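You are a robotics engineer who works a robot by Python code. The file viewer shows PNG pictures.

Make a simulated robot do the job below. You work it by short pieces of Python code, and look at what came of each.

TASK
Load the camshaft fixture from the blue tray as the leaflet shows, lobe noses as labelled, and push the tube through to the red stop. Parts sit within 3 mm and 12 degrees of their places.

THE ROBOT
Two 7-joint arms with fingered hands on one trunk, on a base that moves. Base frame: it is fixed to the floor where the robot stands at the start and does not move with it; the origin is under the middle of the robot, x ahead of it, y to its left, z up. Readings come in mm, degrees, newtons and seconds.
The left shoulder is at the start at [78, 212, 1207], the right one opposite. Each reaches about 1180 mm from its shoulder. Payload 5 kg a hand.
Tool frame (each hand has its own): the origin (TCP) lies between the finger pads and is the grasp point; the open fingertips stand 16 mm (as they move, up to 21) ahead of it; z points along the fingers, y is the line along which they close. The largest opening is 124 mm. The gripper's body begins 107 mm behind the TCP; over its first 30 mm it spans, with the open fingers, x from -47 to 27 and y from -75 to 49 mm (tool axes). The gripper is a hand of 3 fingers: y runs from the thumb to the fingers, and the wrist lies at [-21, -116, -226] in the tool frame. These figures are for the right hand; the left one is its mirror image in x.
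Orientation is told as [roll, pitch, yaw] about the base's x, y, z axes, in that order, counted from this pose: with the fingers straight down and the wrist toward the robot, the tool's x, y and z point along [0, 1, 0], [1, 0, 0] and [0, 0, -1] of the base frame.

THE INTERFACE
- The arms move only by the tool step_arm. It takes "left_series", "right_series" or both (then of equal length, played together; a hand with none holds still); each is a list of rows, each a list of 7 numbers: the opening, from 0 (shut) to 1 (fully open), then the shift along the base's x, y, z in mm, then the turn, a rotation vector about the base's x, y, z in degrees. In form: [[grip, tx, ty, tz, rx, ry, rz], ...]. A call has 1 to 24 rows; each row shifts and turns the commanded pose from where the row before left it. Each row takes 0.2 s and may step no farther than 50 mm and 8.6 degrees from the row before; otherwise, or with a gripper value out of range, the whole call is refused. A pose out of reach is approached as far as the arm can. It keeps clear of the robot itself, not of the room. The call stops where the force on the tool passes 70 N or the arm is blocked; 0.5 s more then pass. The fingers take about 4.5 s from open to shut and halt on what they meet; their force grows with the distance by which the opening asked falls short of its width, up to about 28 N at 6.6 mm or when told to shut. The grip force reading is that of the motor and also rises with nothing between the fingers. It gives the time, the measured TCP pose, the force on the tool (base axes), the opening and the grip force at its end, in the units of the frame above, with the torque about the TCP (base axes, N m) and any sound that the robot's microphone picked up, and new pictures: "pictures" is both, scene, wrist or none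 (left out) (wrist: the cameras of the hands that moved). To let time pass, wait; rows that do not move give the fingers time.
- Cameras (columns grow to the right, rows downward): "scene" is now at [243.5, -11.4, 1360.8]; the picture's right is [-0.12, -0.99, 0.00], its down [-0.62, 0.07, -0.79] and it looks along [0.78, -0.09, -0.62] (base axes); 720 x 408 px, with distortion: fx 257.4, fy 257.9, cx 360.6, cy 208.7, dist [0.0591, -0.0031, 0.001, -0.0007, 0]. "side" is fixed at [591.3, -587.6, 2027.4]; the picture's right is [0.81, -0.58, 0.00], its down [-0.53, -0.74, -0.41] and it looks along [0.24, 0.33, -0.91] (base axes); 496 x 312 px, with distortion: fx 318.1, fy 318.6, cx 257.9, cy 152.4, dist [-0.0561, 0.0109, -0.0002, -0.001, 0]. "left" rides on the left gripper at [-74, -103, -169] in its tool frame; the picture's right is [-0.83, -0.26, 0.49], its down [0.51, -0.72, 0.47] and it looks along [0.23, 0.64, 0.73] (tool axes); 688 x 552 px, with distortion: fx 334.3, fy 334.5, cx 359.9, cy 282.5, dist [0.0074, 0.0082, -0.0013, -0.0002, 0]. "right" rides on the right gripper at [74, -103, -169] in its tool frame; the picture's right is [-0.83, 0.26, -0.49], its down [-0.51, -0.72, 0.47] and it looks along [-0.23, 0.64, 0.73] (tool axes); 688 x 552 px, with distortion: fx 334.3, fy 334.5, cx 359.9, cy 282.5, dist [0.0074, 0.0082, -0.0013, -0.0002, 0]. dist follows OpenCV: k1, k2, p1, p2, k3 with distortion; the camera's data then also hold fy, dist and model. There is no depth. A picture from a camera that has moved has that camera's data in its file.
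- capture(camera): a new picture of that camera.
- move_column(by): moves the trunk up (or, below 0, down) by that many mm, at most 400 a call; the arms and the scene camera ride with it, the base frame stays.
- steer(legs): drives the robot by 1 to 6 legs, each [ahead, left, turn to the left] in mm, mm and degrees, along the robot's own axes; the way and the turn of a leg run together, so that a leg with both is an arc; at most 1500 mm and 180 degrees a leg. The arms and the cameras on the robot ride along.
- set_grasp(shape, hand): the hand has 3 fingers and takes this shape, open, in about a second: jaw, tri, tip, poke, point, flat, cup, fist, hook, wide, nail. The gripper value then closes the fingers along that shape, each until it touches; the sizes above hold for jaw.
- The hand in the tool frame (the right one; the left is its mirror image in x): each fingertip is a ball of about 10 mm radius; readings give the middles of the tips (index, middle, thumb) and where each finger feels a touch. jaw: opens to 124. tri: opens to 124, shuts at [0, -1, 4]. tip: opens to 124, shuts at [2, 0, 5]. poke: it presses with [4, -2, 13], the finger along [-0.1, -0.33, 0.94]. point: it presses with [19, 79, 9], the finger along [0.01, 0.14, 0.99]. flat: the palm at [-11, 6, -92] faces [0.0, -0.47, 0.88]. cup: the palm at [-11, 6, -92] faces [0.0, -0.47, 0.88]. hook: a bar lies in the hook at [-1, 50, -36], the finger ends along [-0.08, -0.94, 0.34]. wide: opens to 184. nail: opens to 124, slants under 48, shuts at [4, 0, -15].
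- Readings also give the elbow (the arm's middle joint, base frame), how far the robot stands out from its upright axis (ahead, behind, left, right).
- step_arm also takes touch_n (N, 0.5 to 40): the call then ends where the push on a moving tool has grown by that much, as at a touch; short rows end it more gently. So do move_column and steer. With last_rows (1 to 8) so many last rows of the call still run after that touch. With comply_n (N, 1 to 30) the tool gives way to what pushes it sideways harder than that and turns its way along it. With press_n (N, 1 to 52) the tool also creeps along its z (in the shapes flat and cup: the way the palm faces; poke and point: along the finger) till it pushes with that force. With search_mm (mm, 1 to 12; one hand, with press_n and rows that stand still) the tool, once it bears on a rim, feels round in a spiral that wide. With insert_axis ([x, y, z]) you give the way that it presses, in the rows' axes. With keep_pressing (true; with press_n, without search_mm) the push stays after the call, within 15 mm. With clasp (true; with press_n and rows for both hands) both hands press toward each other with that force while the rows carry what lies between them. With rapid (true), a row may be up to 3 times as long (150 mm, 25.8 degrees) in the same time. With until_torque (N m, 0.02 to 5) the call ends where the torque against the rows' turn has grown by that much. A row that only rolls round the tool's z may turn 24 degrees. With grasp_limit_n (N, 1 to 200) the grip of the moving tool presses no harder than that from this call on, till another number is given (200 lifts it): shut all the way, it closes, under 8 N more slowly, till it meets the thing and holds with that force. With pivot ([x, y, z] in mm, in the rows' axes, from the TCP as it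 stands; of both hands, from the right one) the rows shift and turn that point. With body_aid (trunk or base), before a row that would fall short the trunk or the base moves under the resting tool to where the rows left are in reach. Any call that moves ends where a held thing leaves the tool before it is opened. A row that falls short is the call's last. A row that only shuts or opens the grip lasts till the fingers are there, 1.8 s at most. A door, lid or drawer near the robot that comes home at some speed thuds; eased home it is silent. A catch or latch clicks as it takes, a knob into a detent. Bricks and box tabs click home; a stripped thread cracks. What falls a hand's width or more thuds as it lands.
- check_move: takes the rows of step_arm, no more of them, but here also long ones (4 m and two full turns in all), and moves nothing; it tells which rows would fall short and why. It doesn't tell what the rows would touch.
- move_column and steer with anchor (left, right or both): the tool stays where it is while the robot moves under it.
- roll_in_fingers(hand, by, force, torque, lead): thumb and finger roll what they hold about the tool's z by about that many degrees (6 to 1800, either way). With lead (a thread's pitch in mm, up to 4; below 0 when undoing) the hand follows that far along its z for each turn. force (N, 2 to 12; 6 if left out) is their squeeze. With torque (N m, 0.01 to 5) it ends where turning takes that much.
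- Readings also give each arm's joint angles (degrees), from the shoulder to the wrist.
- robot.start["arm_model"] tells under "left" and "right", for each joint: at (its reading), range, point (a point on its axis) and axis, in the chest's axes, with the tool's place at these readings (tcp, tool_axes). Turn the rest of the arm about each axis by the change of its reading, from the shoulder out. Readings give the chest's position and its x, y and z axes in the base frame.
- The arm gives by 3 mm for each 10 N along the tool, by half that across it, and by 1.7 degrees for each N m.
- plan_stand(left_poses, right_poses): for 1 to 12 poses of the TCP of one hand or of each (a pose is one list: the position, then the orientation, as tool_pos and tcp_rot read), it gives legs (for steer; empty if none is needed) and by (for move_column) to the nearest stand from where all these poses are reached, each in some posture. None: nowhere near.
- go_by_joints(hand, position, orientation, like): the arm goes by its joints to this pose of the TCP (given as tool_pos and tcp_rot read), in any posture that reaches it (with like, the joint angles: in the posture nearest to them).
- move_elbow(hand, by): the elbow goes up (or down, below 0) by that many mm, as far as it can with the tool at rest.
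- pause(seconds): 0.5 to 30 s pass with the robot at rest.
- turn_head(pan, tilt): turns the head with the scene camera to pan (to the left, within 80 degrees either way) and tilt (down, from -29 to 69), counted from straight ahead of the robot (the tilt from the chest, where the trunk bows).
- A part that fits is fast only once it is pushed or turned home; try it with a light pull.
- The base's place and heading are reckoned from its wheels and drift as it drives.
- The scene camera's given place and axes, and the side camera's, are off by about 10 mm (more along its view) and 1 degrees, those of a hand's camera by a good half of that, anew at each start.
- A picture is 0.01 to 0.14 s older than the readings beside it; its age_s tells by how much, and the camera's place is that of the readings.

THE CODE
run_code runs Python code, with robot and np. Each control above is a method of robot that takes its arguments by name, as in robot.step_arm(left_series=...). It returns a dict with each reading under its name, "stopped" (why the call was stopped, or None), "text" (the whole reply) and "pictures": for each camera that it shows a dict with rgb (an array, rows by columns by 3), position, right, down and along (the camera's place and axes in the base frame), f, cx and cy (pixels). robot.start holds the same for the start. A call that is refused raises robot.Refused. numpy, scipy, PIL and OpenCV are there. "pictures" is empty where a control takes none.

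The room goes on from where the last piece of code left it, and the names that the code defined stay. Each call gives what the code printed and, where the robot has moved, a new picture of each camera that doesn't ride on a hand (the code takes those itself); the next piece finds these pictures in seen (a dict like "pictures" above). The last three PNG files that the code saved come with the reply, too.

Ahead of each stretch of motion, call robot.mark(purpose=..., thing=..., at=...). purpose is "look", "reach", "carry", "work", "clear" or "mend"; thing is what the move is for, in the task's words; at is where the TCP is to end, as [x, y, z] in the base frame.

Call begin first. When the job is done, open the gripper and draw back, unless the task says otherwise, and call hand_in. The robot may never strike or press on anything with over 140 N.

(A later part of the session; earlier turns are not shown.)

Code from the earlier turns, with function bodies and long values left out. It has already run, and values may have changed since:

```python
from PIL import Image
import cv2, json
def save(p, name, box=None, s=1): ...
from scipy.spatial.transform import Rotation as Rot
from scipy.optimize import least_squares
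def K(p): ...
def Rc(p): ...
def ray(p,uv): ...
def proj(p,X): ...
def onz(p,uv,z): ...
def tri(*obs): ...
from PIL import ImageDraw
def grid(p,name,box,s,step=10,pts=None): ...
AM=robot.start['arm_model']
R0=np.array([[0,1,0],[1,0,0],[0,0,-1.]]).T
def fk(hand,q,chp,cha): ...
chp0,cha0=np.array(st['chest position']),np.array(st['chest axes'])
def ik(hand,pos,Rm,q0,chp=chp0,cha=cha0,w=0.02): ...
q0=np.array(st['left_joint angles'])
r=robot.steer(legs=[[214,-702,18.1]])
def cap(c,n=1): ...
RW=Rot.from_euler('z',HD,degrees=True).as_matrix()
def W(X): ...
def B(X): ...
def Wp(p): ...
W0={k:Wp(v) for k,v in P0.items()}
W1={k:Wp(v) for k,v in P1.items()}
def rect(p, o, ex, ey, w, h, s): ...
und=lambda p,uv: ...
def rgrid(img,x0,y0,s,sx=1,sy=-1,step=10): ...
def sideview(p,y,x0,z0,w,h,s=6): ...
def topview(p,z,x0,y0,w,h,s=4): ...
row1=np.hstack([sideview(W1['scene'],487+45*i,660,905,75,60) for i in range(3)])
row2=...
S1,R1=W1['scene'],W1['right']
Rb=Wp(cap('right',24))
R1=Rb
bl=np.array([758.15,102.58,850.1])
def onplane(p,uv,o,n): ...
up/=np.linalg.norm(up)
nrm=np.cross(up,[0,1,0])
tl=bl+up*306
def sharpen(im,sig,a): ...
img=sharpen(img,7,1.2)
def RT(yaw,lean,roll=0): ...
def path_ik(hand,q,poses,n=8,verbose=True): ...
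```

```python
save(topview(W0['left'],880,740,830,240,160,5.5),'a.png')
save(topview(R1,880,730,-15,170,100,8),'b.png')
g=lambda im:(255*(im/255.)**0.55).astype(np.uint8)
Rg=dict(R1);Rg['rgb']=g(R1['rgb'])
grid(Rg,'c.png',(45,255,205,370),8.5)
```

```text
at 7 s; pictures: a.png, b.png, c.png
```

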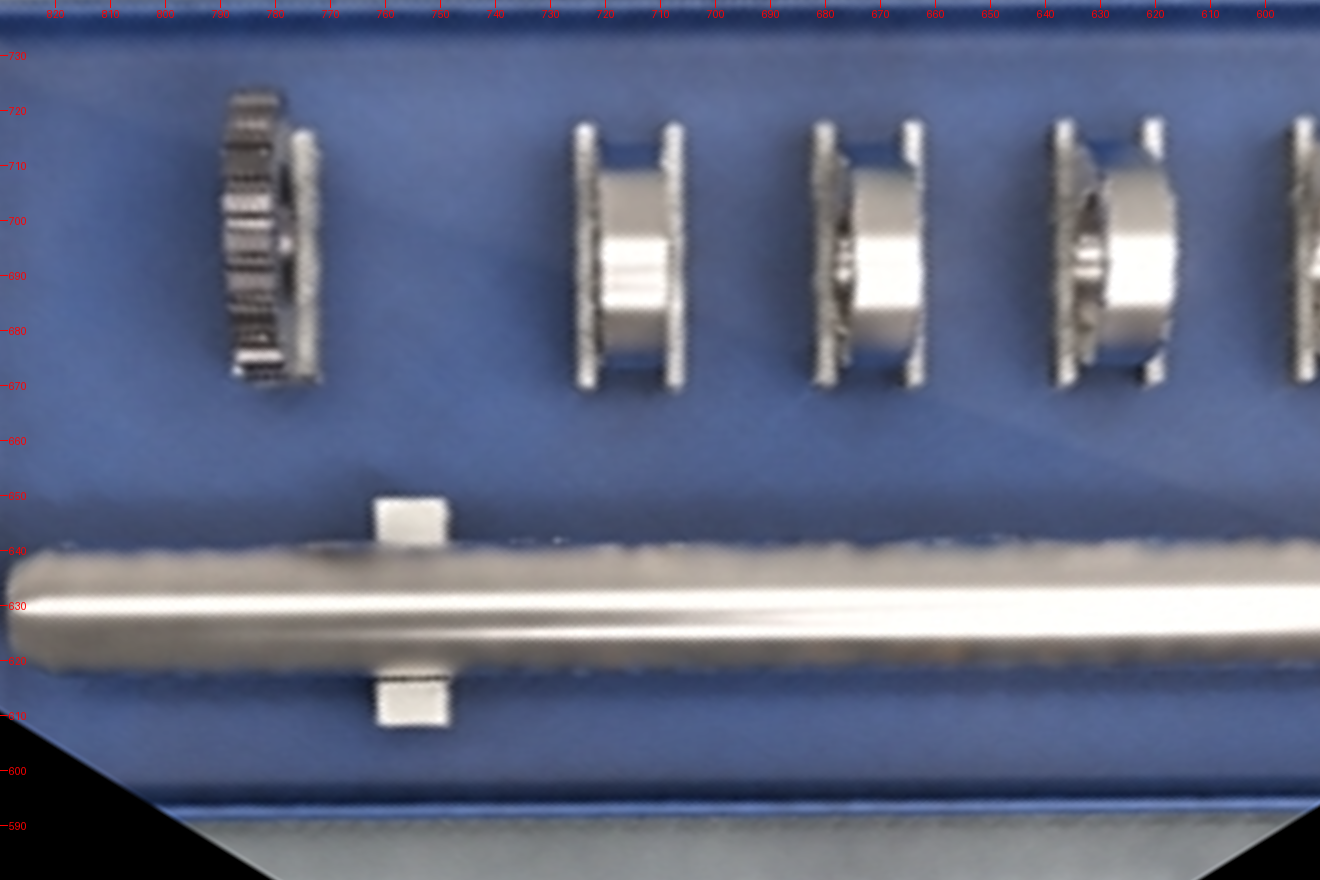

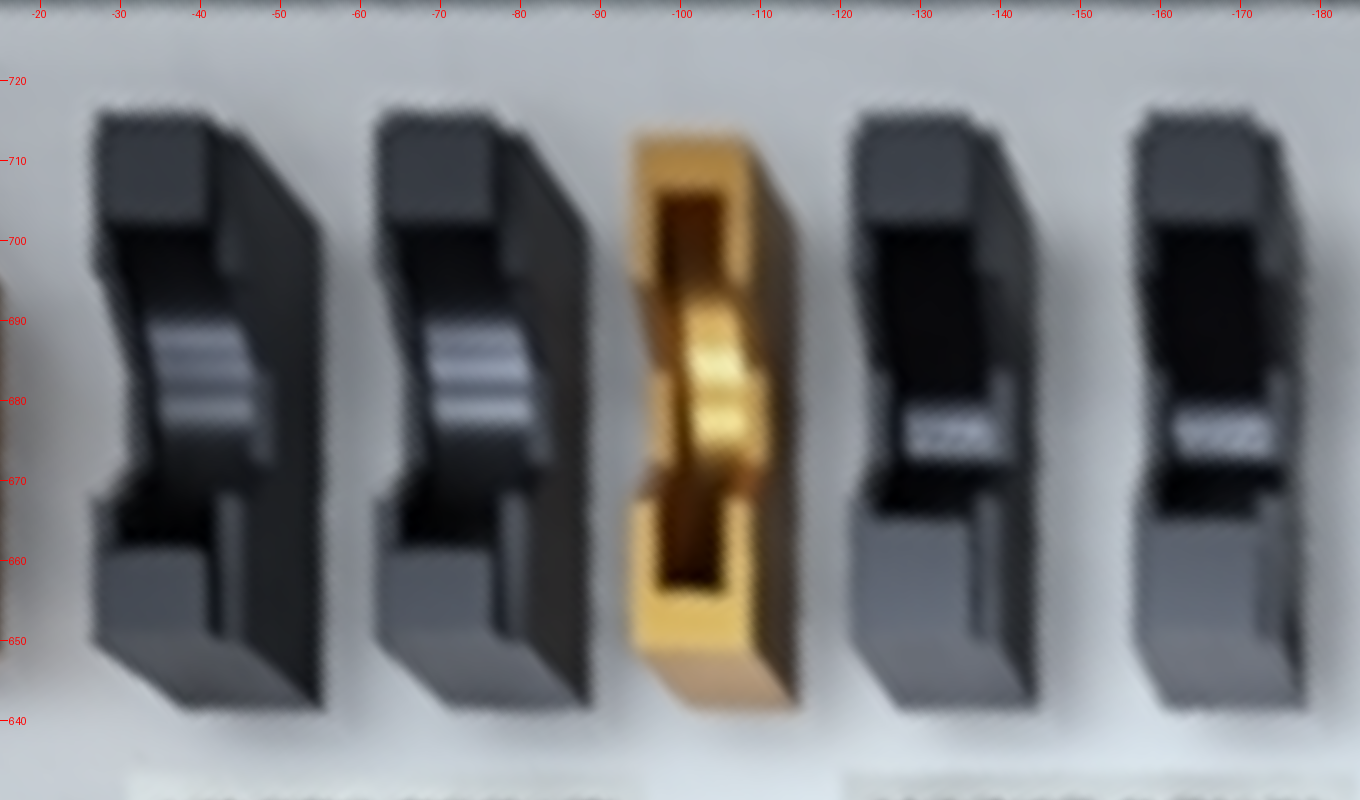

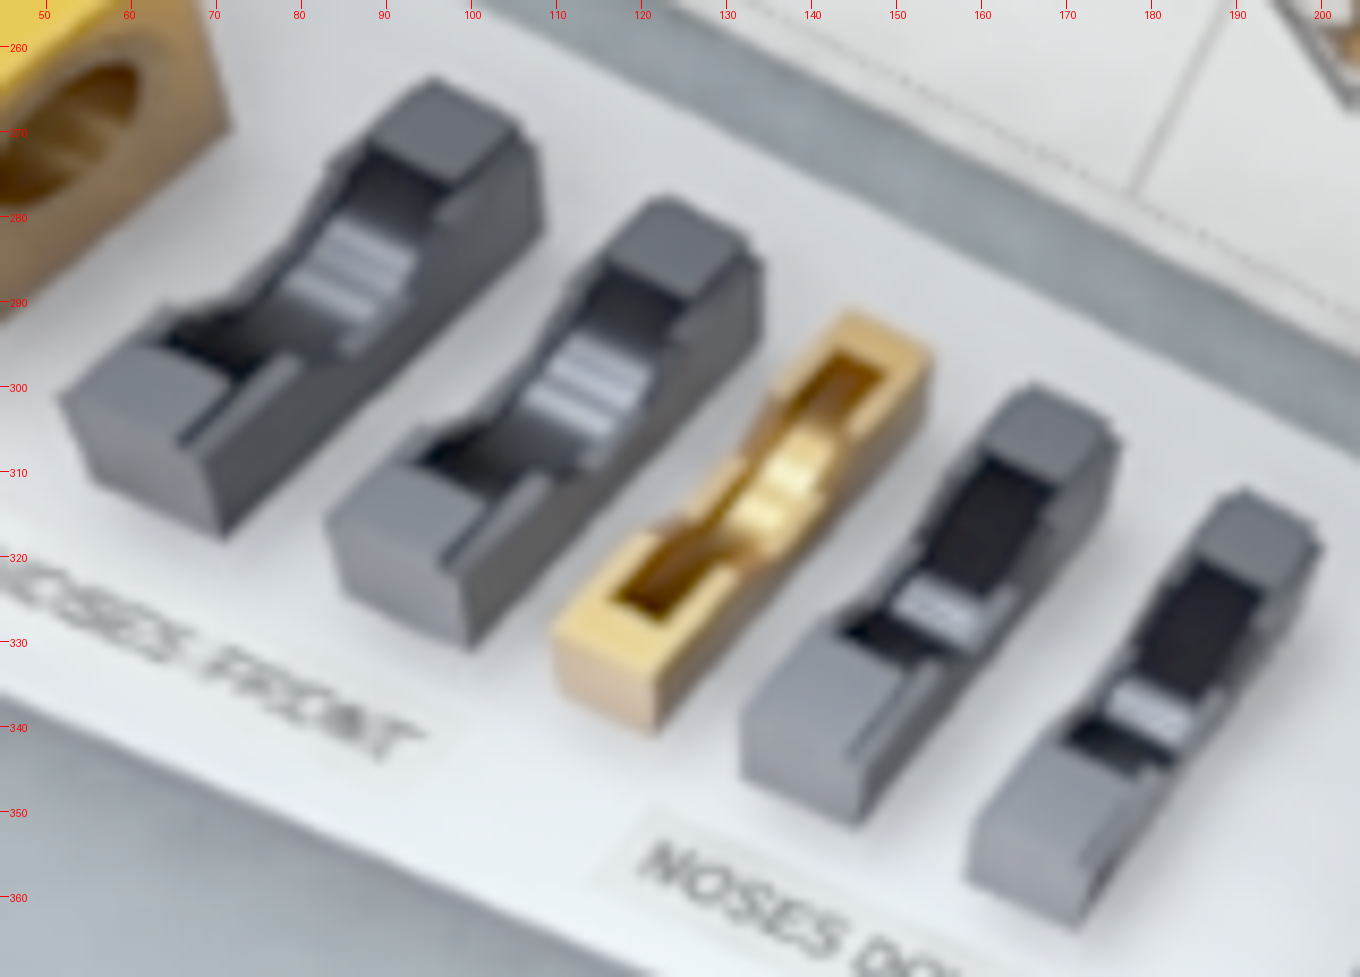

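```python
from scipy.interpolate import CubicSpline, PchipInterpolator
def pose(r,h='left'):
    return W(r[h+'_tool_pos']), RW.T@Rot.from_euler('xyz',r[h+'_tcp_rot'],degrees=True).as_matrix()@R0
def ang(Rm): return Rot.from_matrix(Rm@R0.T).as_euler('zyx',degrees=True)
last=r
cmd={'p':pose(r)[0],'a':ang(pose(r)[1]),'g':1.0}
def mkrows(wps,n=None,g=None,start=None,vmax=42,wmax=7.5,gwin=(0,1),ease=True):
    """wps: list of (pos,(yaw,lean,roll)); a smooth path through them"""
    s0=start or cmd
    Q=np.array([np.r_[s0['p'],s0['a']]]+[np.r_[p,a] for p,a in wps],float)
    dQ=np.diff(Q,axis=0)
    seg=np.maximum(np.maximum(np.linalg.norm(dQ[:,:3],axis=1)/vmax,np.linalg.norm(dQ[:,3:],axis=1)/wmax),1e-3)
    t=np.r_[0,np.cumsum(seg)]; f=PchipInterpolator(t,Q)
    N=n or max(1,int(np.ceil(t[-1]))+(1 if ease else 0))
    while True:
        w=np.ones(N)
        if ease and N>=3: w[0]=w[-1]=.5
        if ease and N>=8: w[0]=w[-1]=.33;w[1]=w[-2]=.7
        X=f(np.r_[0,np.cumsum(w)]/w.sum()*t[-1]); rows=[]
        for i in range(N):
            d=RW@(X[i+1,:3]-X[i,:3]); rv=RW@Rot.from_matrix(RT(*X[i+1,3:])@RT(*X[i,3:]).T).as_rotvec(degrees=True)
            k=np.clip(((i+1)/N-gwin[0])/max(gwin[1]-gwin[0],1e-6),0,1)
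            gi=s0['g'] if g is None else s0['g']+(g-s0['g'])*k
            rows.append([float(gi),*map(float,d),*map(float,rv)])
        A=np.array(rows)
        if np.linalg.norm(A[:,1:4],axis=1).max()<49.5 and np.linalg.norm(A[:,4:],axis=1).max()<8.5: break
        N+=1
    return rows,{'p':Q[-1,:3].copy(),'a':Q[-1,3:].copy(),'g':rows[-1][0]}
def show(r):
    p,Rm=pose(r)
    print('t',r['clock'],'stop',r['stopped'],'| p',p,'a',ang(Rm),'| cmd',cmd['p'],cmd['a'],'| F',np.array(r['left_wrist_force'])@RW,'T',np.array(r['left_ft_torque'])@RW,'open',r['left_opening'],'gf',r['left_grasp_force'])
    print('   tips',r['left_fingertips'],'q',r['left_joint angles'],'elbow',W(r['left_elbow']).round(0),'chest z',r['chest position'][2])
    for k in r:
        if k not in robot.start: print('   ',k,':',r[k])
def go(wps,n=None,g=None,vmax=42,wmax=7.5,gwin=(0,1),ease=True,hold=0,**kw):
    global last
    rows,end=mkrows(wps,n,g,None,vmax,wmax,gwin,ease)
    rows+= [[end['g'],0,0,0,0,0,0]]*hold
    for i in range(0,len(rows),24):
        last=robot.step_arm(left_series=rows[i:i+24],**kw)
        if last['stopped']: break
    cmd.update(end)
    if last['stopped']:
        p,Rm=pose(last); cmd['p']=p
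        if np.abs(ang(Rm)-cmd['a']).max()>1.5: cmd['a']=ang(Rm)
    show(last); return last
rows,e=mkrows([([770,718,990],(90,40,0))],g=.2)
print(len(rows)); print(robot.check_move(left_series=rows)['text'])
def longrows(wps,start=None):
    s=start or cmd; p,a=s['p'],s['a']; rows=[]
    for p2,a2 in wps:
        rows.append([s['g'],*map(float,RW@(np.array(p2)-p)),*map(float,RW@Rot.from_matrix(RT(*a2)@RT(*a).T).as_rotvec(degrees=True))]); p,a=np.array(p2),a2
    return rows
c=robot.check_move(left_series=longrows([([770,718,990],(90,40,0)),([708,718,880],(90,40,0)),([708,718,940],(90,40,0)),([690,530,980],(45,30,0)),([680,340,980],(0,22,0)),([675,150,980],(-45,18,0)),([673,-37,960],(-90,18,0)),([673,-37,900],(-90,18,0))]))
print(c)
```

```text
15
every row is in reach
left fingertips at the last pose, as now bent (base frame): [[818.0, 331.0, 982.0], [799.0, 325.0, 998.0], [857.0, 194.0, 990.0]]
{'stopped': None, 'text': 'every row is in reach\nleft fingertips at the last pose, as now bent (base frame): [[987.0, -556.0, 900.0], [1009.0, -549.0, 891.0], [952.0, -417.0, 899.0]]', 'every row is in reach': '', 'left fingertips at the last pose, as now bent (base frame)': [[987.0, -556.0, 900.0], [1009.0, -549.0, 891.0], [952.0, -417.0, 899.0]], 'pictures': {}}
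at 7 s; pictures: scene, side
```

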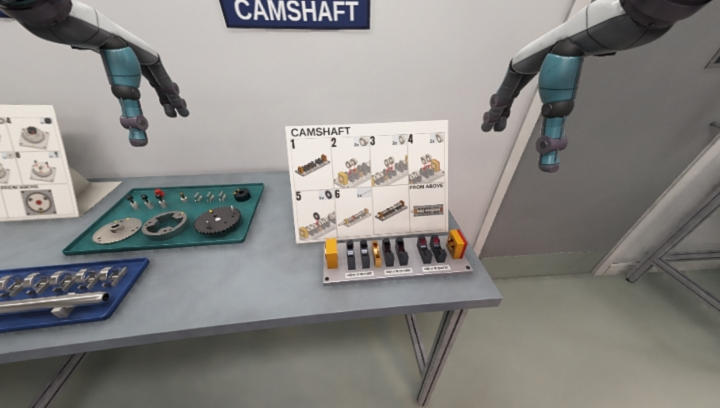

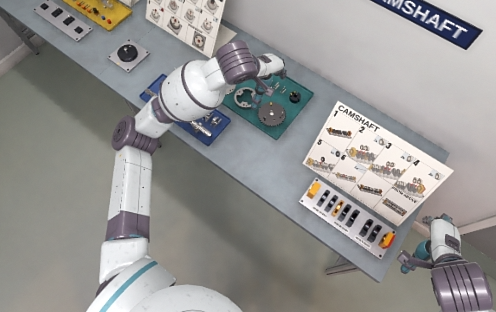

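```python
def mark(purpose,thing,at): robot.mark(purpose=purpose,thing=thing,at=[float(x) for x in B(at).round(0)])
V=[]
def snap(tag,others=(),n=3):
    d={'tag':tag,'r':last,'left':Wp(cap('left',n))}
    for c in others: d[c]=Wp(cap(c,n))
    V.append(d); print('view',len(V)-1,tag); return d
V.append({'tag':'start','r':r,**W1})
mark('reach','lobe 1',[708,718,880])
last=robot.set_grasp(shape='tip',hand='left'); show(last)
go([([725,590,1020],(60,27,0))],g=.35)
v=snap('way1',['scene'])
save(v['left'],'a.png',s=1.8)
```

```text
t 7.4 stop None | p [ 767.98  287.6  1189.6 ] a [ 0.  -0.1  0. ] | cmd [ 768.84  287.01 1186.1 ] [ 0.  -0.1  0. ] | F [-0.12 -0.38  0.2 ] T [-0.01  0.    0.02] open 116.3 gf 0.0
   tips [[-1.3, 71.6, 2.6], [13.9, -3.8, -51.9], [0.1, -71.5, 2.0]] q [100.7, 46.8, -36.2, 104.7, 57.4, -103.7, 36.4] elbow [ 410.  541. 1122.] chest z 1217.1
t 10.0 stop None | p [ 723.08  589.69 1021.7 ] a [60.05 27.12 -0.5 ] | cmd [ 725.  590. 1020.] [60. 27.  0.] | F [ 0.57 -0.5   0.2 ] T [ 0.03 -0.02 -0.01] open 48.0 gf 0.1
   tips [[0.5, 32.8, 4.9], [12.7, -4.4, -56.4], [1.3, -35.1, 3.4]] q [109.3, 60.9, -68.3, 81.4, 52.8, -115.3, 61.4] elbow [ 339.  607. 1171.] chest z 1216.7
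    left joints allow a turn about the tool's z of : [130.0, -60.0]
view 1 way1
at 10 s; pictures: scene, side, a.png
```

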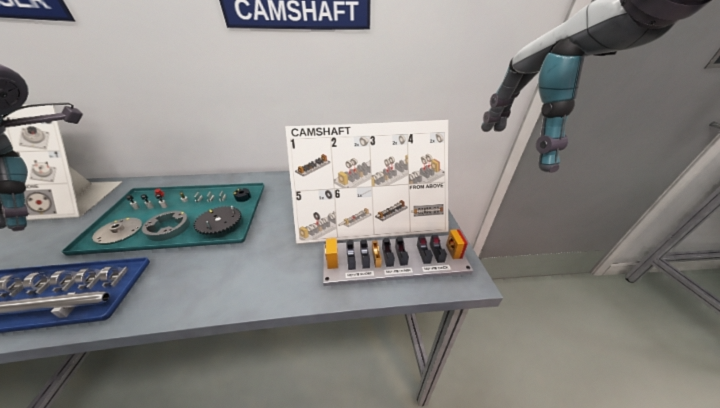

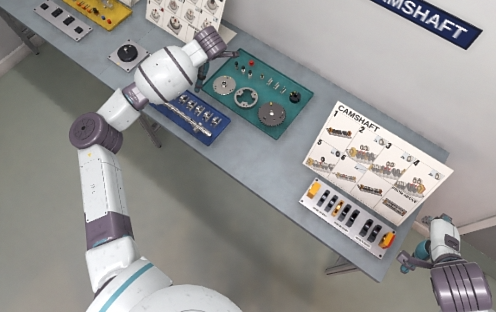

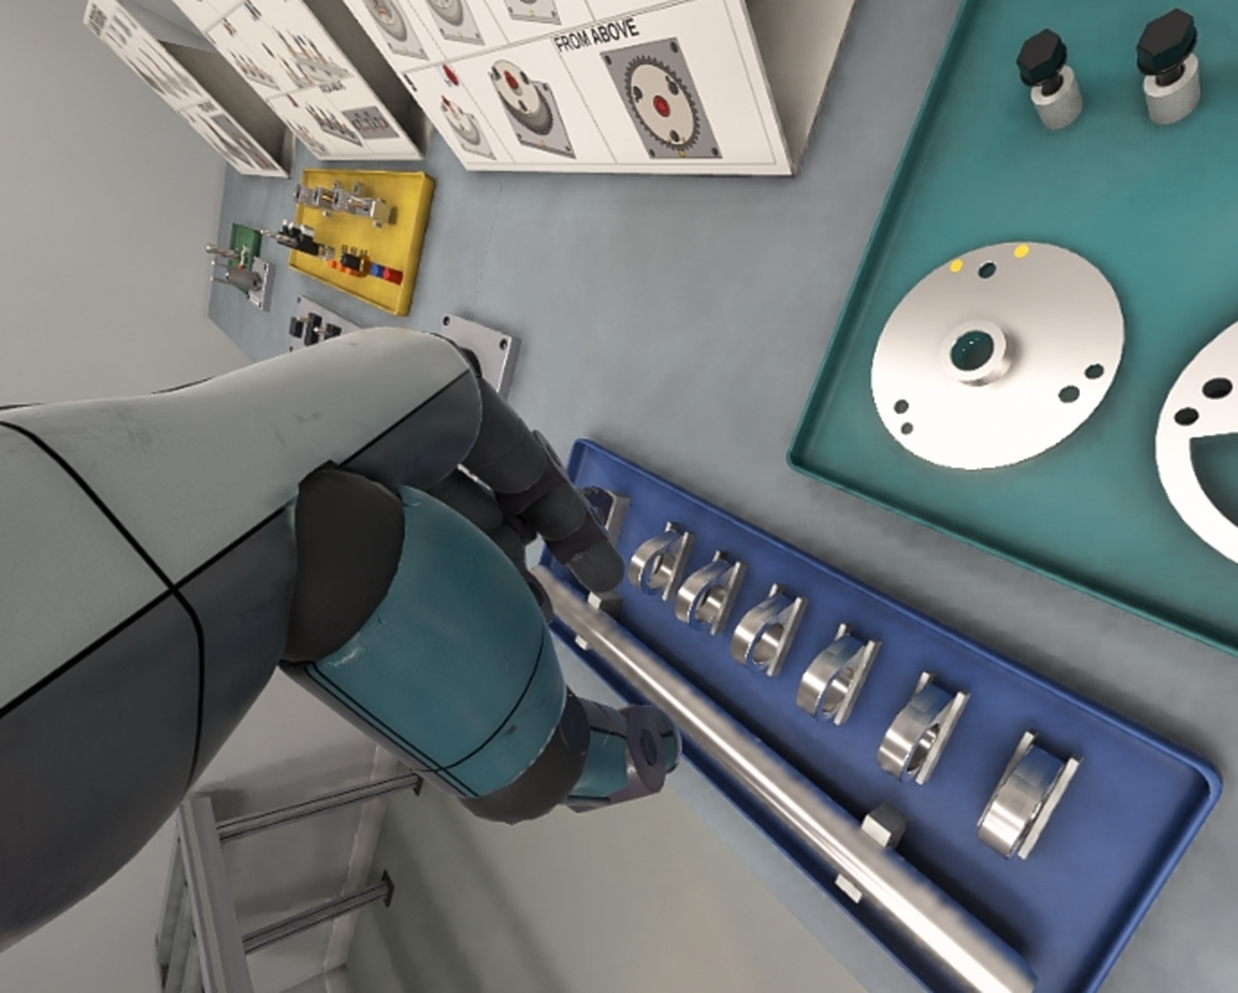

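```python
go([([712,716,945],(90,40,0))],g=.21,vmax=36,wmax=6.5)
v=snap('pre1',['scene'])
save(v['left'],'a.png',s=1.8)
grid(V[1]['left'],'b.png',(330,270,620,500),4.6)
```

```text
t 11.9 stop None | p [710.81 715.04 946.9 ] a [90.26 40.2  -0.47] | cmd [712. 716. 945.] [90. 40.  0.] | F [-0.06  0.13  0.4 ] T [ 0.03  0.   -0.02] open 26.5 gf 0.0
   tips [[-2.3, 21.8, 5.8], [12.3, -4.2, -57.2], [0.7, -23.6, 2.8]] q [116.6, 51.3, -95.6, 50.4, 51.6, -115.2, 68.1] elbow [ 402.  562. 1185.] chest z 1217.3
    left joints allow a turn about the tool's z of : [120.0, -30.0]
view 2 pre1
at 12 s; pictures: scene, side, a.png, b.png
```

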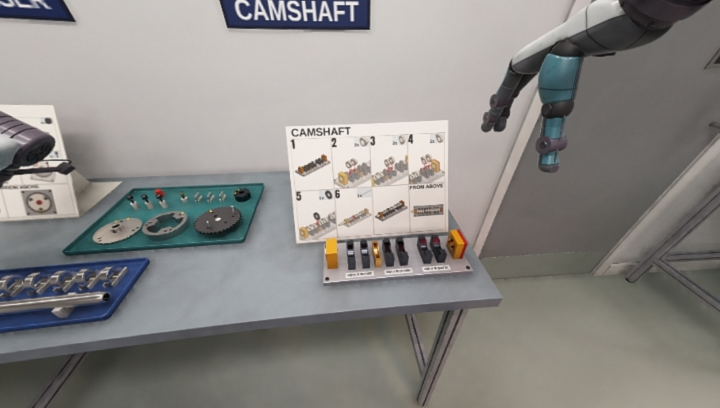

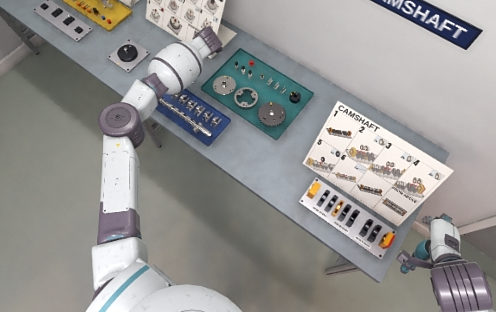

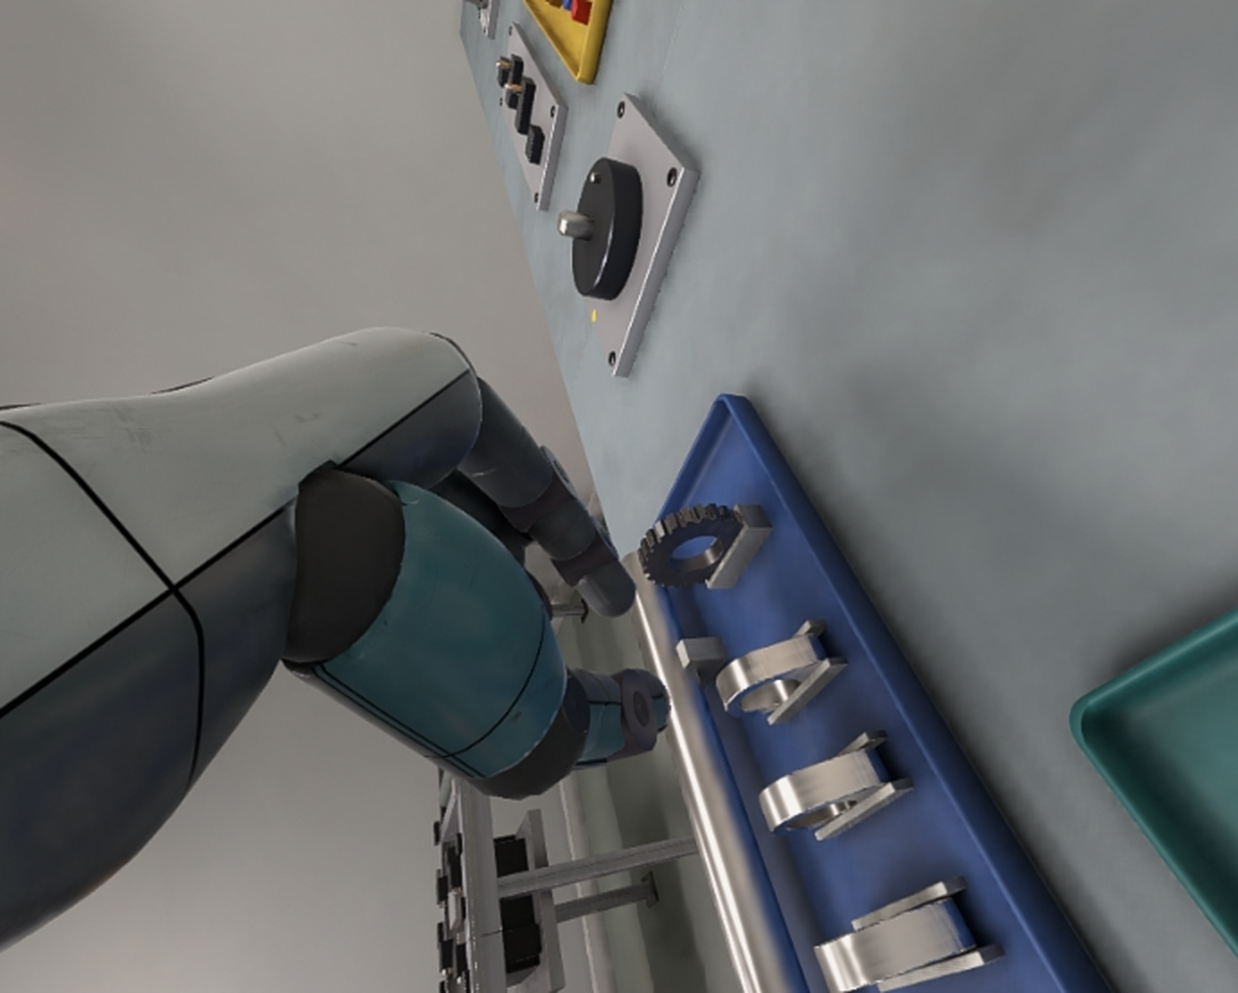

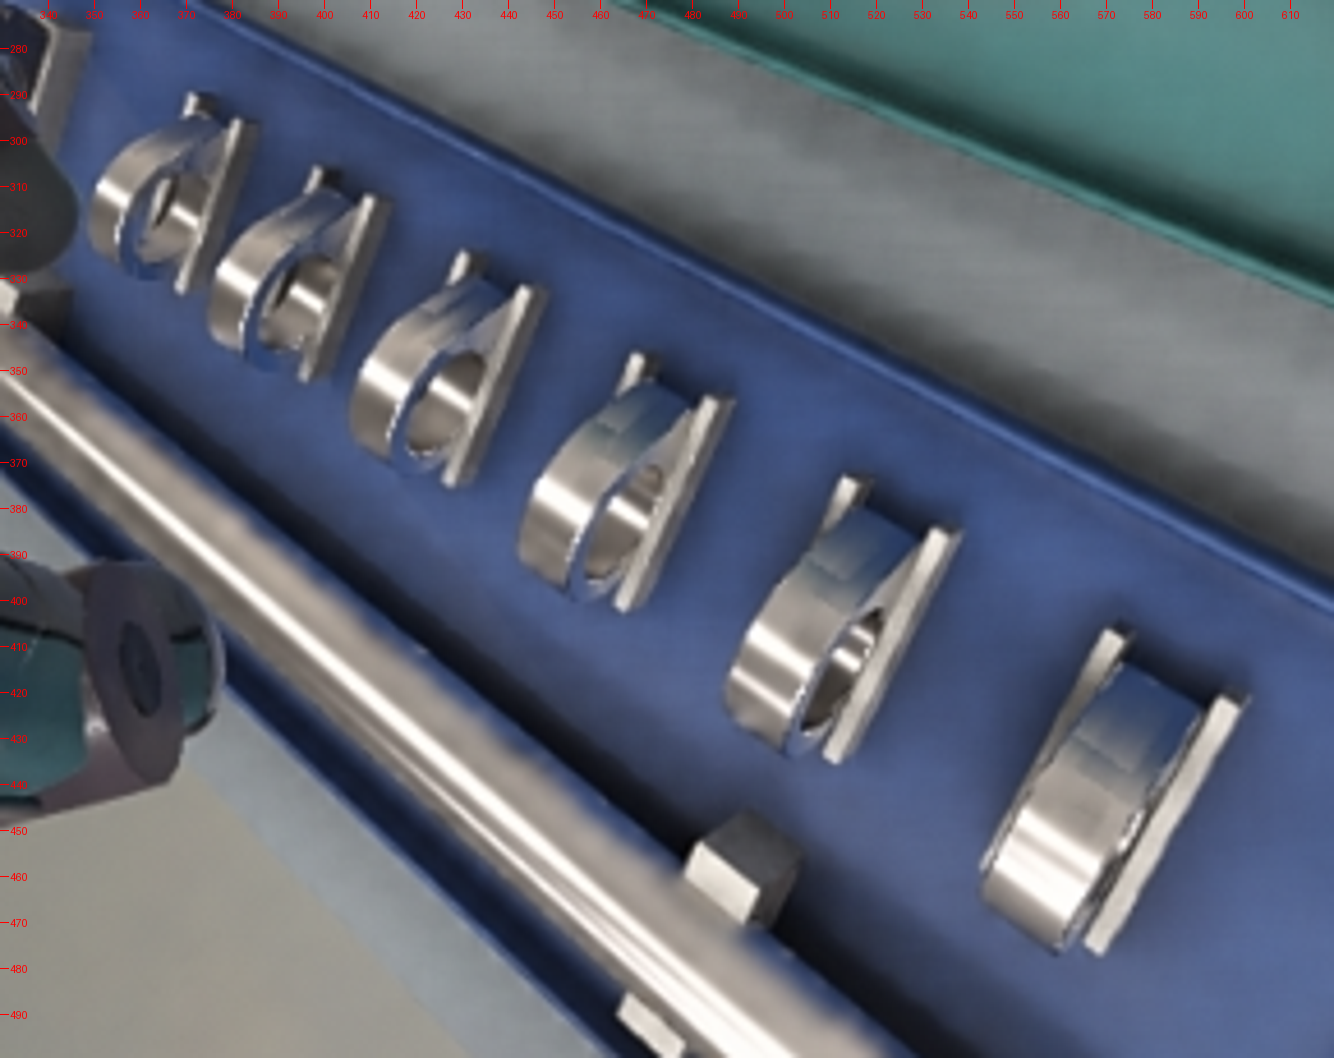

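```python
grid(V[2]['left'],'a.png',(370,330,570,552),5.5)
grid(V[1]['left'],'b.png',(420,0,688,280),4.2)
grid(V[0]['left'],'c.png',(250,370,400,552),6)
```

```text
at 12 s; pictures: a.png, b.png, c.png
```

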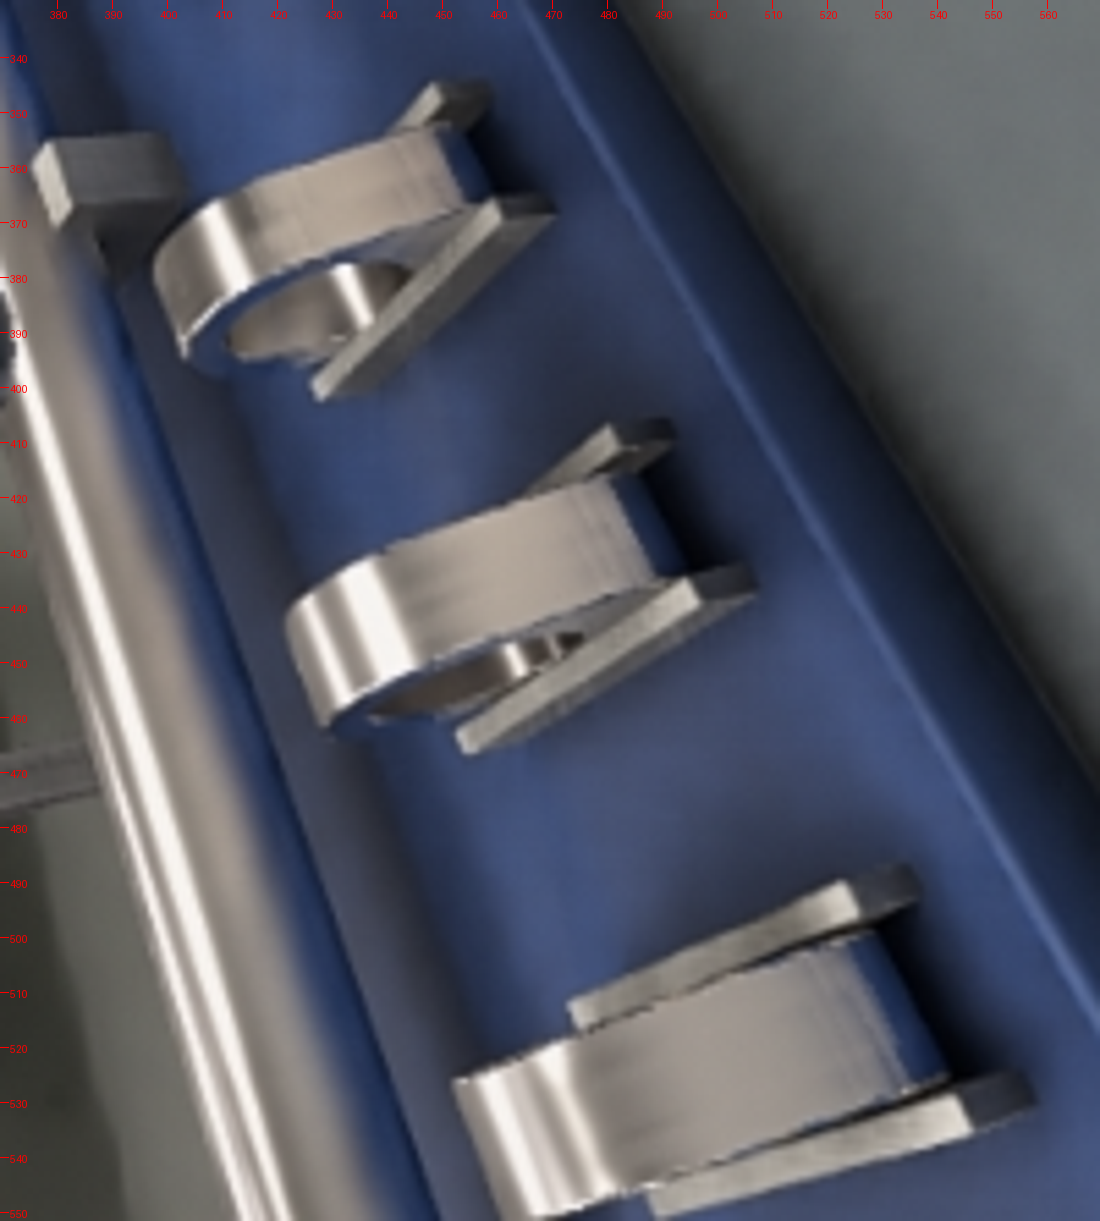

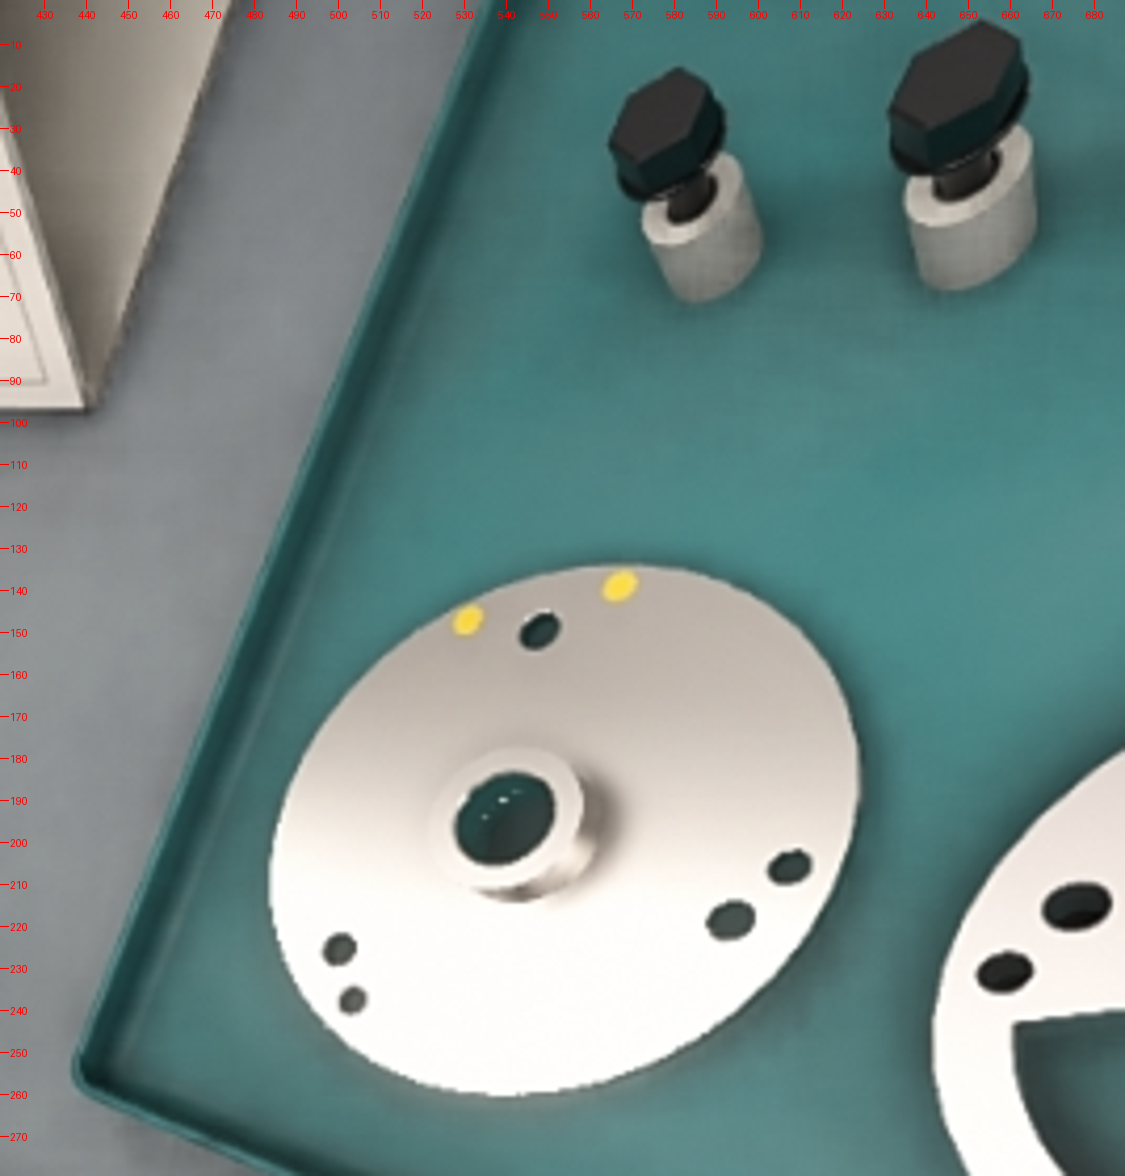

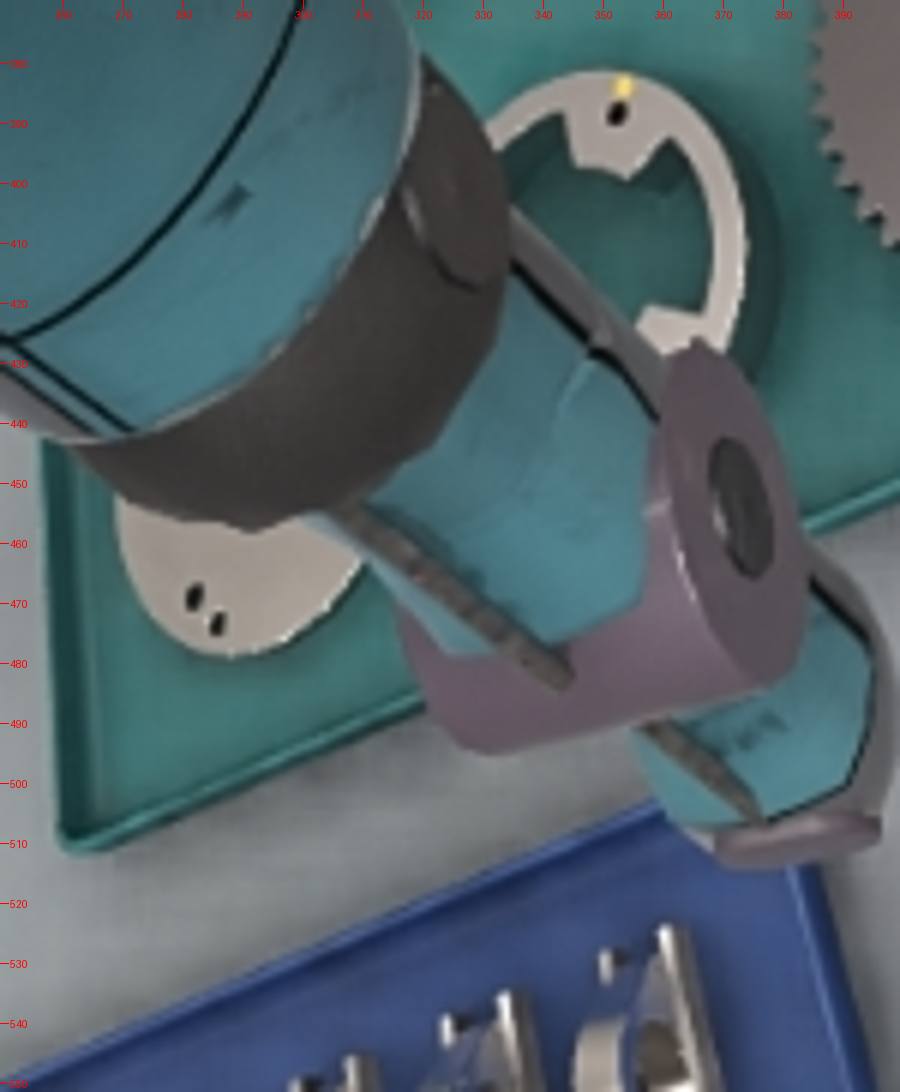

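```python
def fkW(r,h='left'):
    p,Rq,_=fk(h,r[h+'_joint angles'],np.array(r['chest position']),np.array(r['chest axes'])); return W(p),RW.T@Rq
for rr,pic in [(robot.start,W0['left'])]+[(v['r'],v['left']) for v in V]:
    p,Rm=pose(rr); pf,Rf=fkW(rr)
    print(p,pf-p,ang(Rm),ang(Rf)-ang(Rm),'chest',W(rr['chest position']),rr['chest axes'][0],'cam',(pic['position']-p)@Rm,Rot.from_matrix(Rm.T@Rc(pic)).as_rotvec(degrees=True),rr['robot x, y, heading'], 'R',pose(rr,'right')[0])
print(last['text'])
```

```text
[ 714.66  764.64 1188.2 ] [ 0.23  1.23 -1.46] [-17.8   0.   -0. ] [ 0.09  0.08 -0.05] chest [ -49.49  704.24 1216.3 ] [0.8697, 0.0, -0.4936] cam [ -72.3 -102.5 -169. ] [ -31.75  -48.88 -144.26] [-2.4, 2.9, -0.1] R [ 383.    254.71 1196.9 ]
[ 768.84  287.01 1186.1 ] [ 0.18 -0.3   1.17] [ 0.  -0.1  0. ] [ 0.11  0.18 -0.05] chest [  60.18   -5.88 1217.  ] [0.8277, 0.2663, -0.494] cam [ -74.36 -103.08 -168.88] [ -31.96  -48.71 -144.19] [322.9, -655.5, 17.8] R [ 607.62 -300.53 1195.9 ]
[ 723.08  589.69 1021.7 ] [0.2  0.32 0.65] [60.05 27.12 -0.5 ] [ 0.15  0.08 -0.01] chest [  59.96   -5.28 1216.7 ] [0.8277, 0.2659, -0.4942] cam [ -74.8  -101.67 -167.99] [ -31.92  -48.91 -144.31] [322.8, -655.5, 17.8] R [ 607.9  -300.94 1196.8 ]
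[710.81 715.04 946.9 ] [0.27 0.65 0.03] [90.26 40.2  -0.47] [ 0.16 -0.03 -0.05] chest [  59.64   -5.28 1217.3 ] [0.8281, 0.2661, -0.4934] cam [ -74.19 -101.82 -168.57] [ -31.7   -48.69 -144.35] [322.8, -655.5, 17.8] R [ 607.84 -300.81 1196.8 ]
clock: 11.9
left_tool_pos: [781.1, 242.6, 946.9]
left_tcp_rot: [40.2, 0.3, 108.0]
left_wrist_force: [-0.1, 0.1, 0.4]
left_ft_torque: [0.03, 0.01, -0.02]
left_opening: 26.5
left_grasp_force: 0.0
left_shape: tip
left_fingertips: [[-2.3, 21.8, 5.8], [12.3, -4.2, -57.2], [0.7, -23.6, 2.8]]
left_joint angles: [116.6, 51.3, -95.6, 50.4, 51.6, -115.2, 68.1]
left_elbow: [533.9, 2.0, 1185.1]
right_tool_pos: [993.6, -756.1, 1196.8]
right_tcp_rot: [0.0, -0.1, 17.9]
right_wrist_force: [1.0, -0.2, 0.0]
right_ft_torque: [0.0, -0.02, 0.01]
right_opening: 123.6
right_grasp_force: 0.0
right_shape: jaw
right_fingertips: [[9.9, 70.3, 3.5], [-15.9, 71.5, 4.4], [-0.3, -72.0, 2.5]]
right_joint angles: [98.1, 60.0, -31.3, 126.5, -108.7, 107.8, -130.5]
right_elbow: [821.4, -1147.6, 1142.4]
left joints allow a turn about the tool's z of: [120.0, -30.0]
trunk travel left (down, up): [-402.0, 162.0]
robot x, y, heading: [322.8, -655.5, 17.8]
stands out: [913.0, 270.0, 776.0, 712.0]
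chest position: [381.3, -642.3, 1217.3]
chest axes: [[0.8281, 0.2661, -0.4934], [-0.3059, 0.9521, 0.0001], [0.4698, 0.1509, 0.8698]]
head pan, tilt: [-6.7, 38.3]
at 12 s; pictures: none, as the robot has not moved
```

```python
CHP=np.array([59.9,-5.4,1217.0]); CHA=Rot.from_euler('y',29.59,degrees=True).as_matrix().T
CT0=np.array([-74.,-102.6,-168.8]); CR0=Rot.from_rotvec([-31.83,-48.8,-144.28],degrees=True).as_matrix()
FKB=np.array([-.2,0,0.]); 
def fused(r,pic=None):
    p,Rm=pose(r); ch=W(r['chest position'])
    chp=CHP if np.linalg.norm(ch-CHP)<2.2 else ch
    pf,Rf,_=fk('left',r['left_joint angles'],chp,CHA); pf=pf+FKB
    Rf=Rot.from_euler('z',-.1,degrees=True).as_matrix()@Rf
    ps=[pf,p];Rs=[Rf,Rm];w=[2,1]
    if pic is not None:
        Rk=Rc(pic)@CR0.T; Rs.append(Rk); w.append(1)
    Rm=Rot.from_matrix(Rs).mean(weights=w).as_matrix()
    if pic is not None: ps.append(pic['position']-Rm@CT0)
    return np.average(ps,0,weights=w),Rm
MC=np.zeros(6)
def camof(p,Rm,pic,mc=None):
    mc=MC if mc is None else mc
    q=dict(pic); Rk=Rm@CR0@Rot.from_rotvec(mc[3:],degrees=True).as_matrix()
    q['position']=p+Rm@(CT0+CR0@mc[:3]); q['right'],q['down'],q['along']=Rk.T; return q
def cam(i,mc=None,dv=None):
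    v=V[i]
    if 'pose' not in v: v['pose']=fused(v['r'],v['left'])
    p,Rm=v['pose']
    if dv is None: dv=v.get('dv',np.zeros(6))
    return camof(p+dv[:3],Rot.from_rotvec(dv[3:],degrees=True).as_matrix()@Rm,v['left'],mc)
def proj(p,X):
    Xc=(np.atleast_2d(np.array(X,float))-p['position'])@Rc(p); x=Xc[:,0]/Xc[:,2];y=Xc[:,1]/Xc[:,2]
    k1,k2,p1,p2,k3=p['dist']; r2=x*x+y*y; f=1+k1*r2+k2*r2*r2
    return np.stack([(x*f+2*p1*x*y+p2*(r2+2*x*x))*p['f']+p['cx'],(y*f+p1*(r2+2*y*y)+2*p2*x*y)*p['fy']+p['cy']],1)
OBS={2:{'1Lf':(448.7,346.7),'1Rf':(459.5,368),'1Rn':(426.5,400.4),'2Lf':(481.2,409.4),'2Rf':(495.3,437.2),'2Rn':(453.4,464.3),'3Lf':(524.7,493),'3Rf':(544.8,531.5),'3Rn':(488,548),'3Ln':(473.5,514.6)},
1:{'1Lf':(372,290),'1Rf':(381.3,295.5),'1Rn':(369,333),'2Lf':(399,306),'2Rf':(409.8,312),'2Rn':(396,352),'3Lf':(430.7,324.3),'3Rf':(443.8,331.7),'3Rn':(427.3,375),'4Lf':(468.3,346.3),'4Rf':(484.2,355.8),'4Rn':(464.3,402),'5Lf':(514.5,373.5),'5Rf':(534,385),'5Rn':(510,434.8),'6Lf':(572,407),'6Rf':(596.8,421.5),'6Rn':(567,476.3),'h1':(500.2,225.4),'h2':(503.3,237.5),'h3':(593.3,218.5),'h4':(607.3,205.8),'y1':(530.8,147),'y2':(566.8,138.8)},
0:{'h1':(281.8,469),'h2':(285.7,473.3),'6Rf':(360.3,523.8),'6Lf':(350.2,528),'5Rf':(333.3,534.8),'5Lf':(323.6,538.8),'4Rf':(307.6,545.6),'4Lf':(298.5,549.2)},
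-1:{'h1':(493,296.3),'h2':(501,296.7),'h3':(510.7,259.8),'h4':(507.5,254.6),'y1':(460.6,274.8),'y2':(467.5,261.8),'6Rf':(628,276),'6Rn':(671.8,297),'5Rf':(603,300.6),'5Rn':(643.7,323.2),'4Rf':(578,324.4),'4Rn':(616.5,349),'1Lf':(495.8,404.7),'1Ln':(527.3,435.6),'1Rf':(505,396),'1Rn':(537,426.5),'2Lf':(520,381),'2Ln':(553.3,409.8),'2Rf':(529,372.3),'2Rn':(563.3,401),'3Lf':(544.4,357.3),'3Ln':(580,384.7),'6Lf':(618.8,285.7),'6Ln':(661.5,307)}}
pre_pose=(pose(robot.start)[0]+[.3,.5,-.5],pose(robot.start)[1])
def rackpt(name,T):
    x0,y0,z0,yw,pitch,Lr,gap=T
    i=int(name[0])-1
    loc=np.array([Lr/2*(1 if name[2]=='f' else -1),-pitch*i+gap/2*(1 if name[1]=='L' else -1),0])
    return np.array([x0,y0,z0])+Rot.from_euler('z',yw,degrees=True).apply(loc)
FREE={k:tri((cam(1),OBS[1][k]),(W0['left'],OBS[-1][k]))[0] for k in ['h1','h2','h3','h4','y1','y2']}
TR=np.array([697,718,864,0,45,50,16.5])
def BA():
    global MC,TR
    vs=[k for k in OBS if k>=0]; fr=list(FREE)
    x0=np.r_[MC,TR,np.zeros(6),np.zeros(6*len(vs)),np.concatenate([FREE[k] for k in fr])]
    def f(x,ret=False):
        mc=x[:6];T=x[6:13];od=x[13:19];dv=x[19:19+6*len(vs)].reshape(-1,6);pts=dict(zip(fr,x[19+6*len(vs):].reshape(-1,3)))
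        res=[mc/[4,4,6,.5,.5,.5],od/[8,8,.7,.1,.1,.5],(dv/[.4,.4,.4,.06,.06,.06]).ravel()]; det={}
        for k,o in OBS.items():
            c=camof(pre_pose[0]+od[:3],Rot.from_rotvec(od[3:],degrees=True).as_matrix()@pre_pose[1],W0['left'],mc) if k<0 else cam(k,mc,dv[vs.index(k)])
            e=proj(c,[pts[n] if n in pts else rackpt(n,T) for n in o])-np.array(list(o.values())); res.append(e.ravel()/.35); det[k]=e
        return det if ret else np.concatenate(res)
    s=least_squares(f,x0,loss='soft_l1',f_scale=2); sd=np.sqrt(np.diag(np.linalg.inv(s.jac.T@s.jac)))
    MC=s.x[:6];TR=s.x[6:13]
    for j,k in enumerate(vs): V[k]['dv']=s.x[19+6*j:25+6*j]
    FREE.update(dict(zip(fr,s.x[19+6*len(vs):].reshape(-1,3))))
    print('MC',MC,sd[:6]);print('TR',TR,sd[6:13]);print('od',s.x[13:19])
    for k,e in f(s.x,True).items(): print(k,'rms',np.sqrt((e**2).mean()).round(2),'max',np.abs(e).max().round(2),V[k]['dv'] if k>=0 else '')
    return s
s=BA(); OD=s.x[13:19]
def tipcirc(i,r=10):
    c=cam(i);p,Rm=V[i]['pose'];dv=V[i].get('dv',np.zeros(6));out=[]
    for t in np.array(V[i]['r']['left_fingertips'])[[0,2]]:
        X=p+dv[:3]+Rm@t; d=X-c['position'];d/=np.linalg.norm(d);a=np.cross(d,[0,0,1.]);a/=np.linalg.norm(a);b=np.cross(d,a)
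        th=np.linspace(0,2*np.pi,24,endpoint=False); out+=list(proj(c,X+r*(np.outer(np.cos(th),a)+np.outer(np.sin(th),b))))
    return out
grid(V[2]['left'],'a.png',(290,270,410,440),6,pts=tipcirc(2))
grid(V[1]['left'],'b.png',(290,270,410,460),6,pts=tipcirc(1))
```

```text
MC [ 3.87 -4.45 -0.23 -0.12  0.09  0.34] [2.89 2.61 2.51 0.2  0.11 0.14]
TR [698.55 703.93 875.51  -0.3   43.85  47.76  16.15] [2.41 1.68 3.49 0.21 0.22 0.26 0.12]
od [ 6.29 -6.81  0.38 -0.03  0.01 -0.57]
2 rms 0.27 max 0.61 [ 0.03  0.15  0.16 -0.04  0.01 -0.01]
1 rms 0.25 max 0.81 [-0.02 -0.19 -0.25  0.04  0.01  0.02]
0 rms 0.15 max 0.38 [-0.03  0.06 -0.03 -0.    0.    0.  ]
-1 rms 0.16 max 0.51
at 12 s; pictures: a.png, b.png
```

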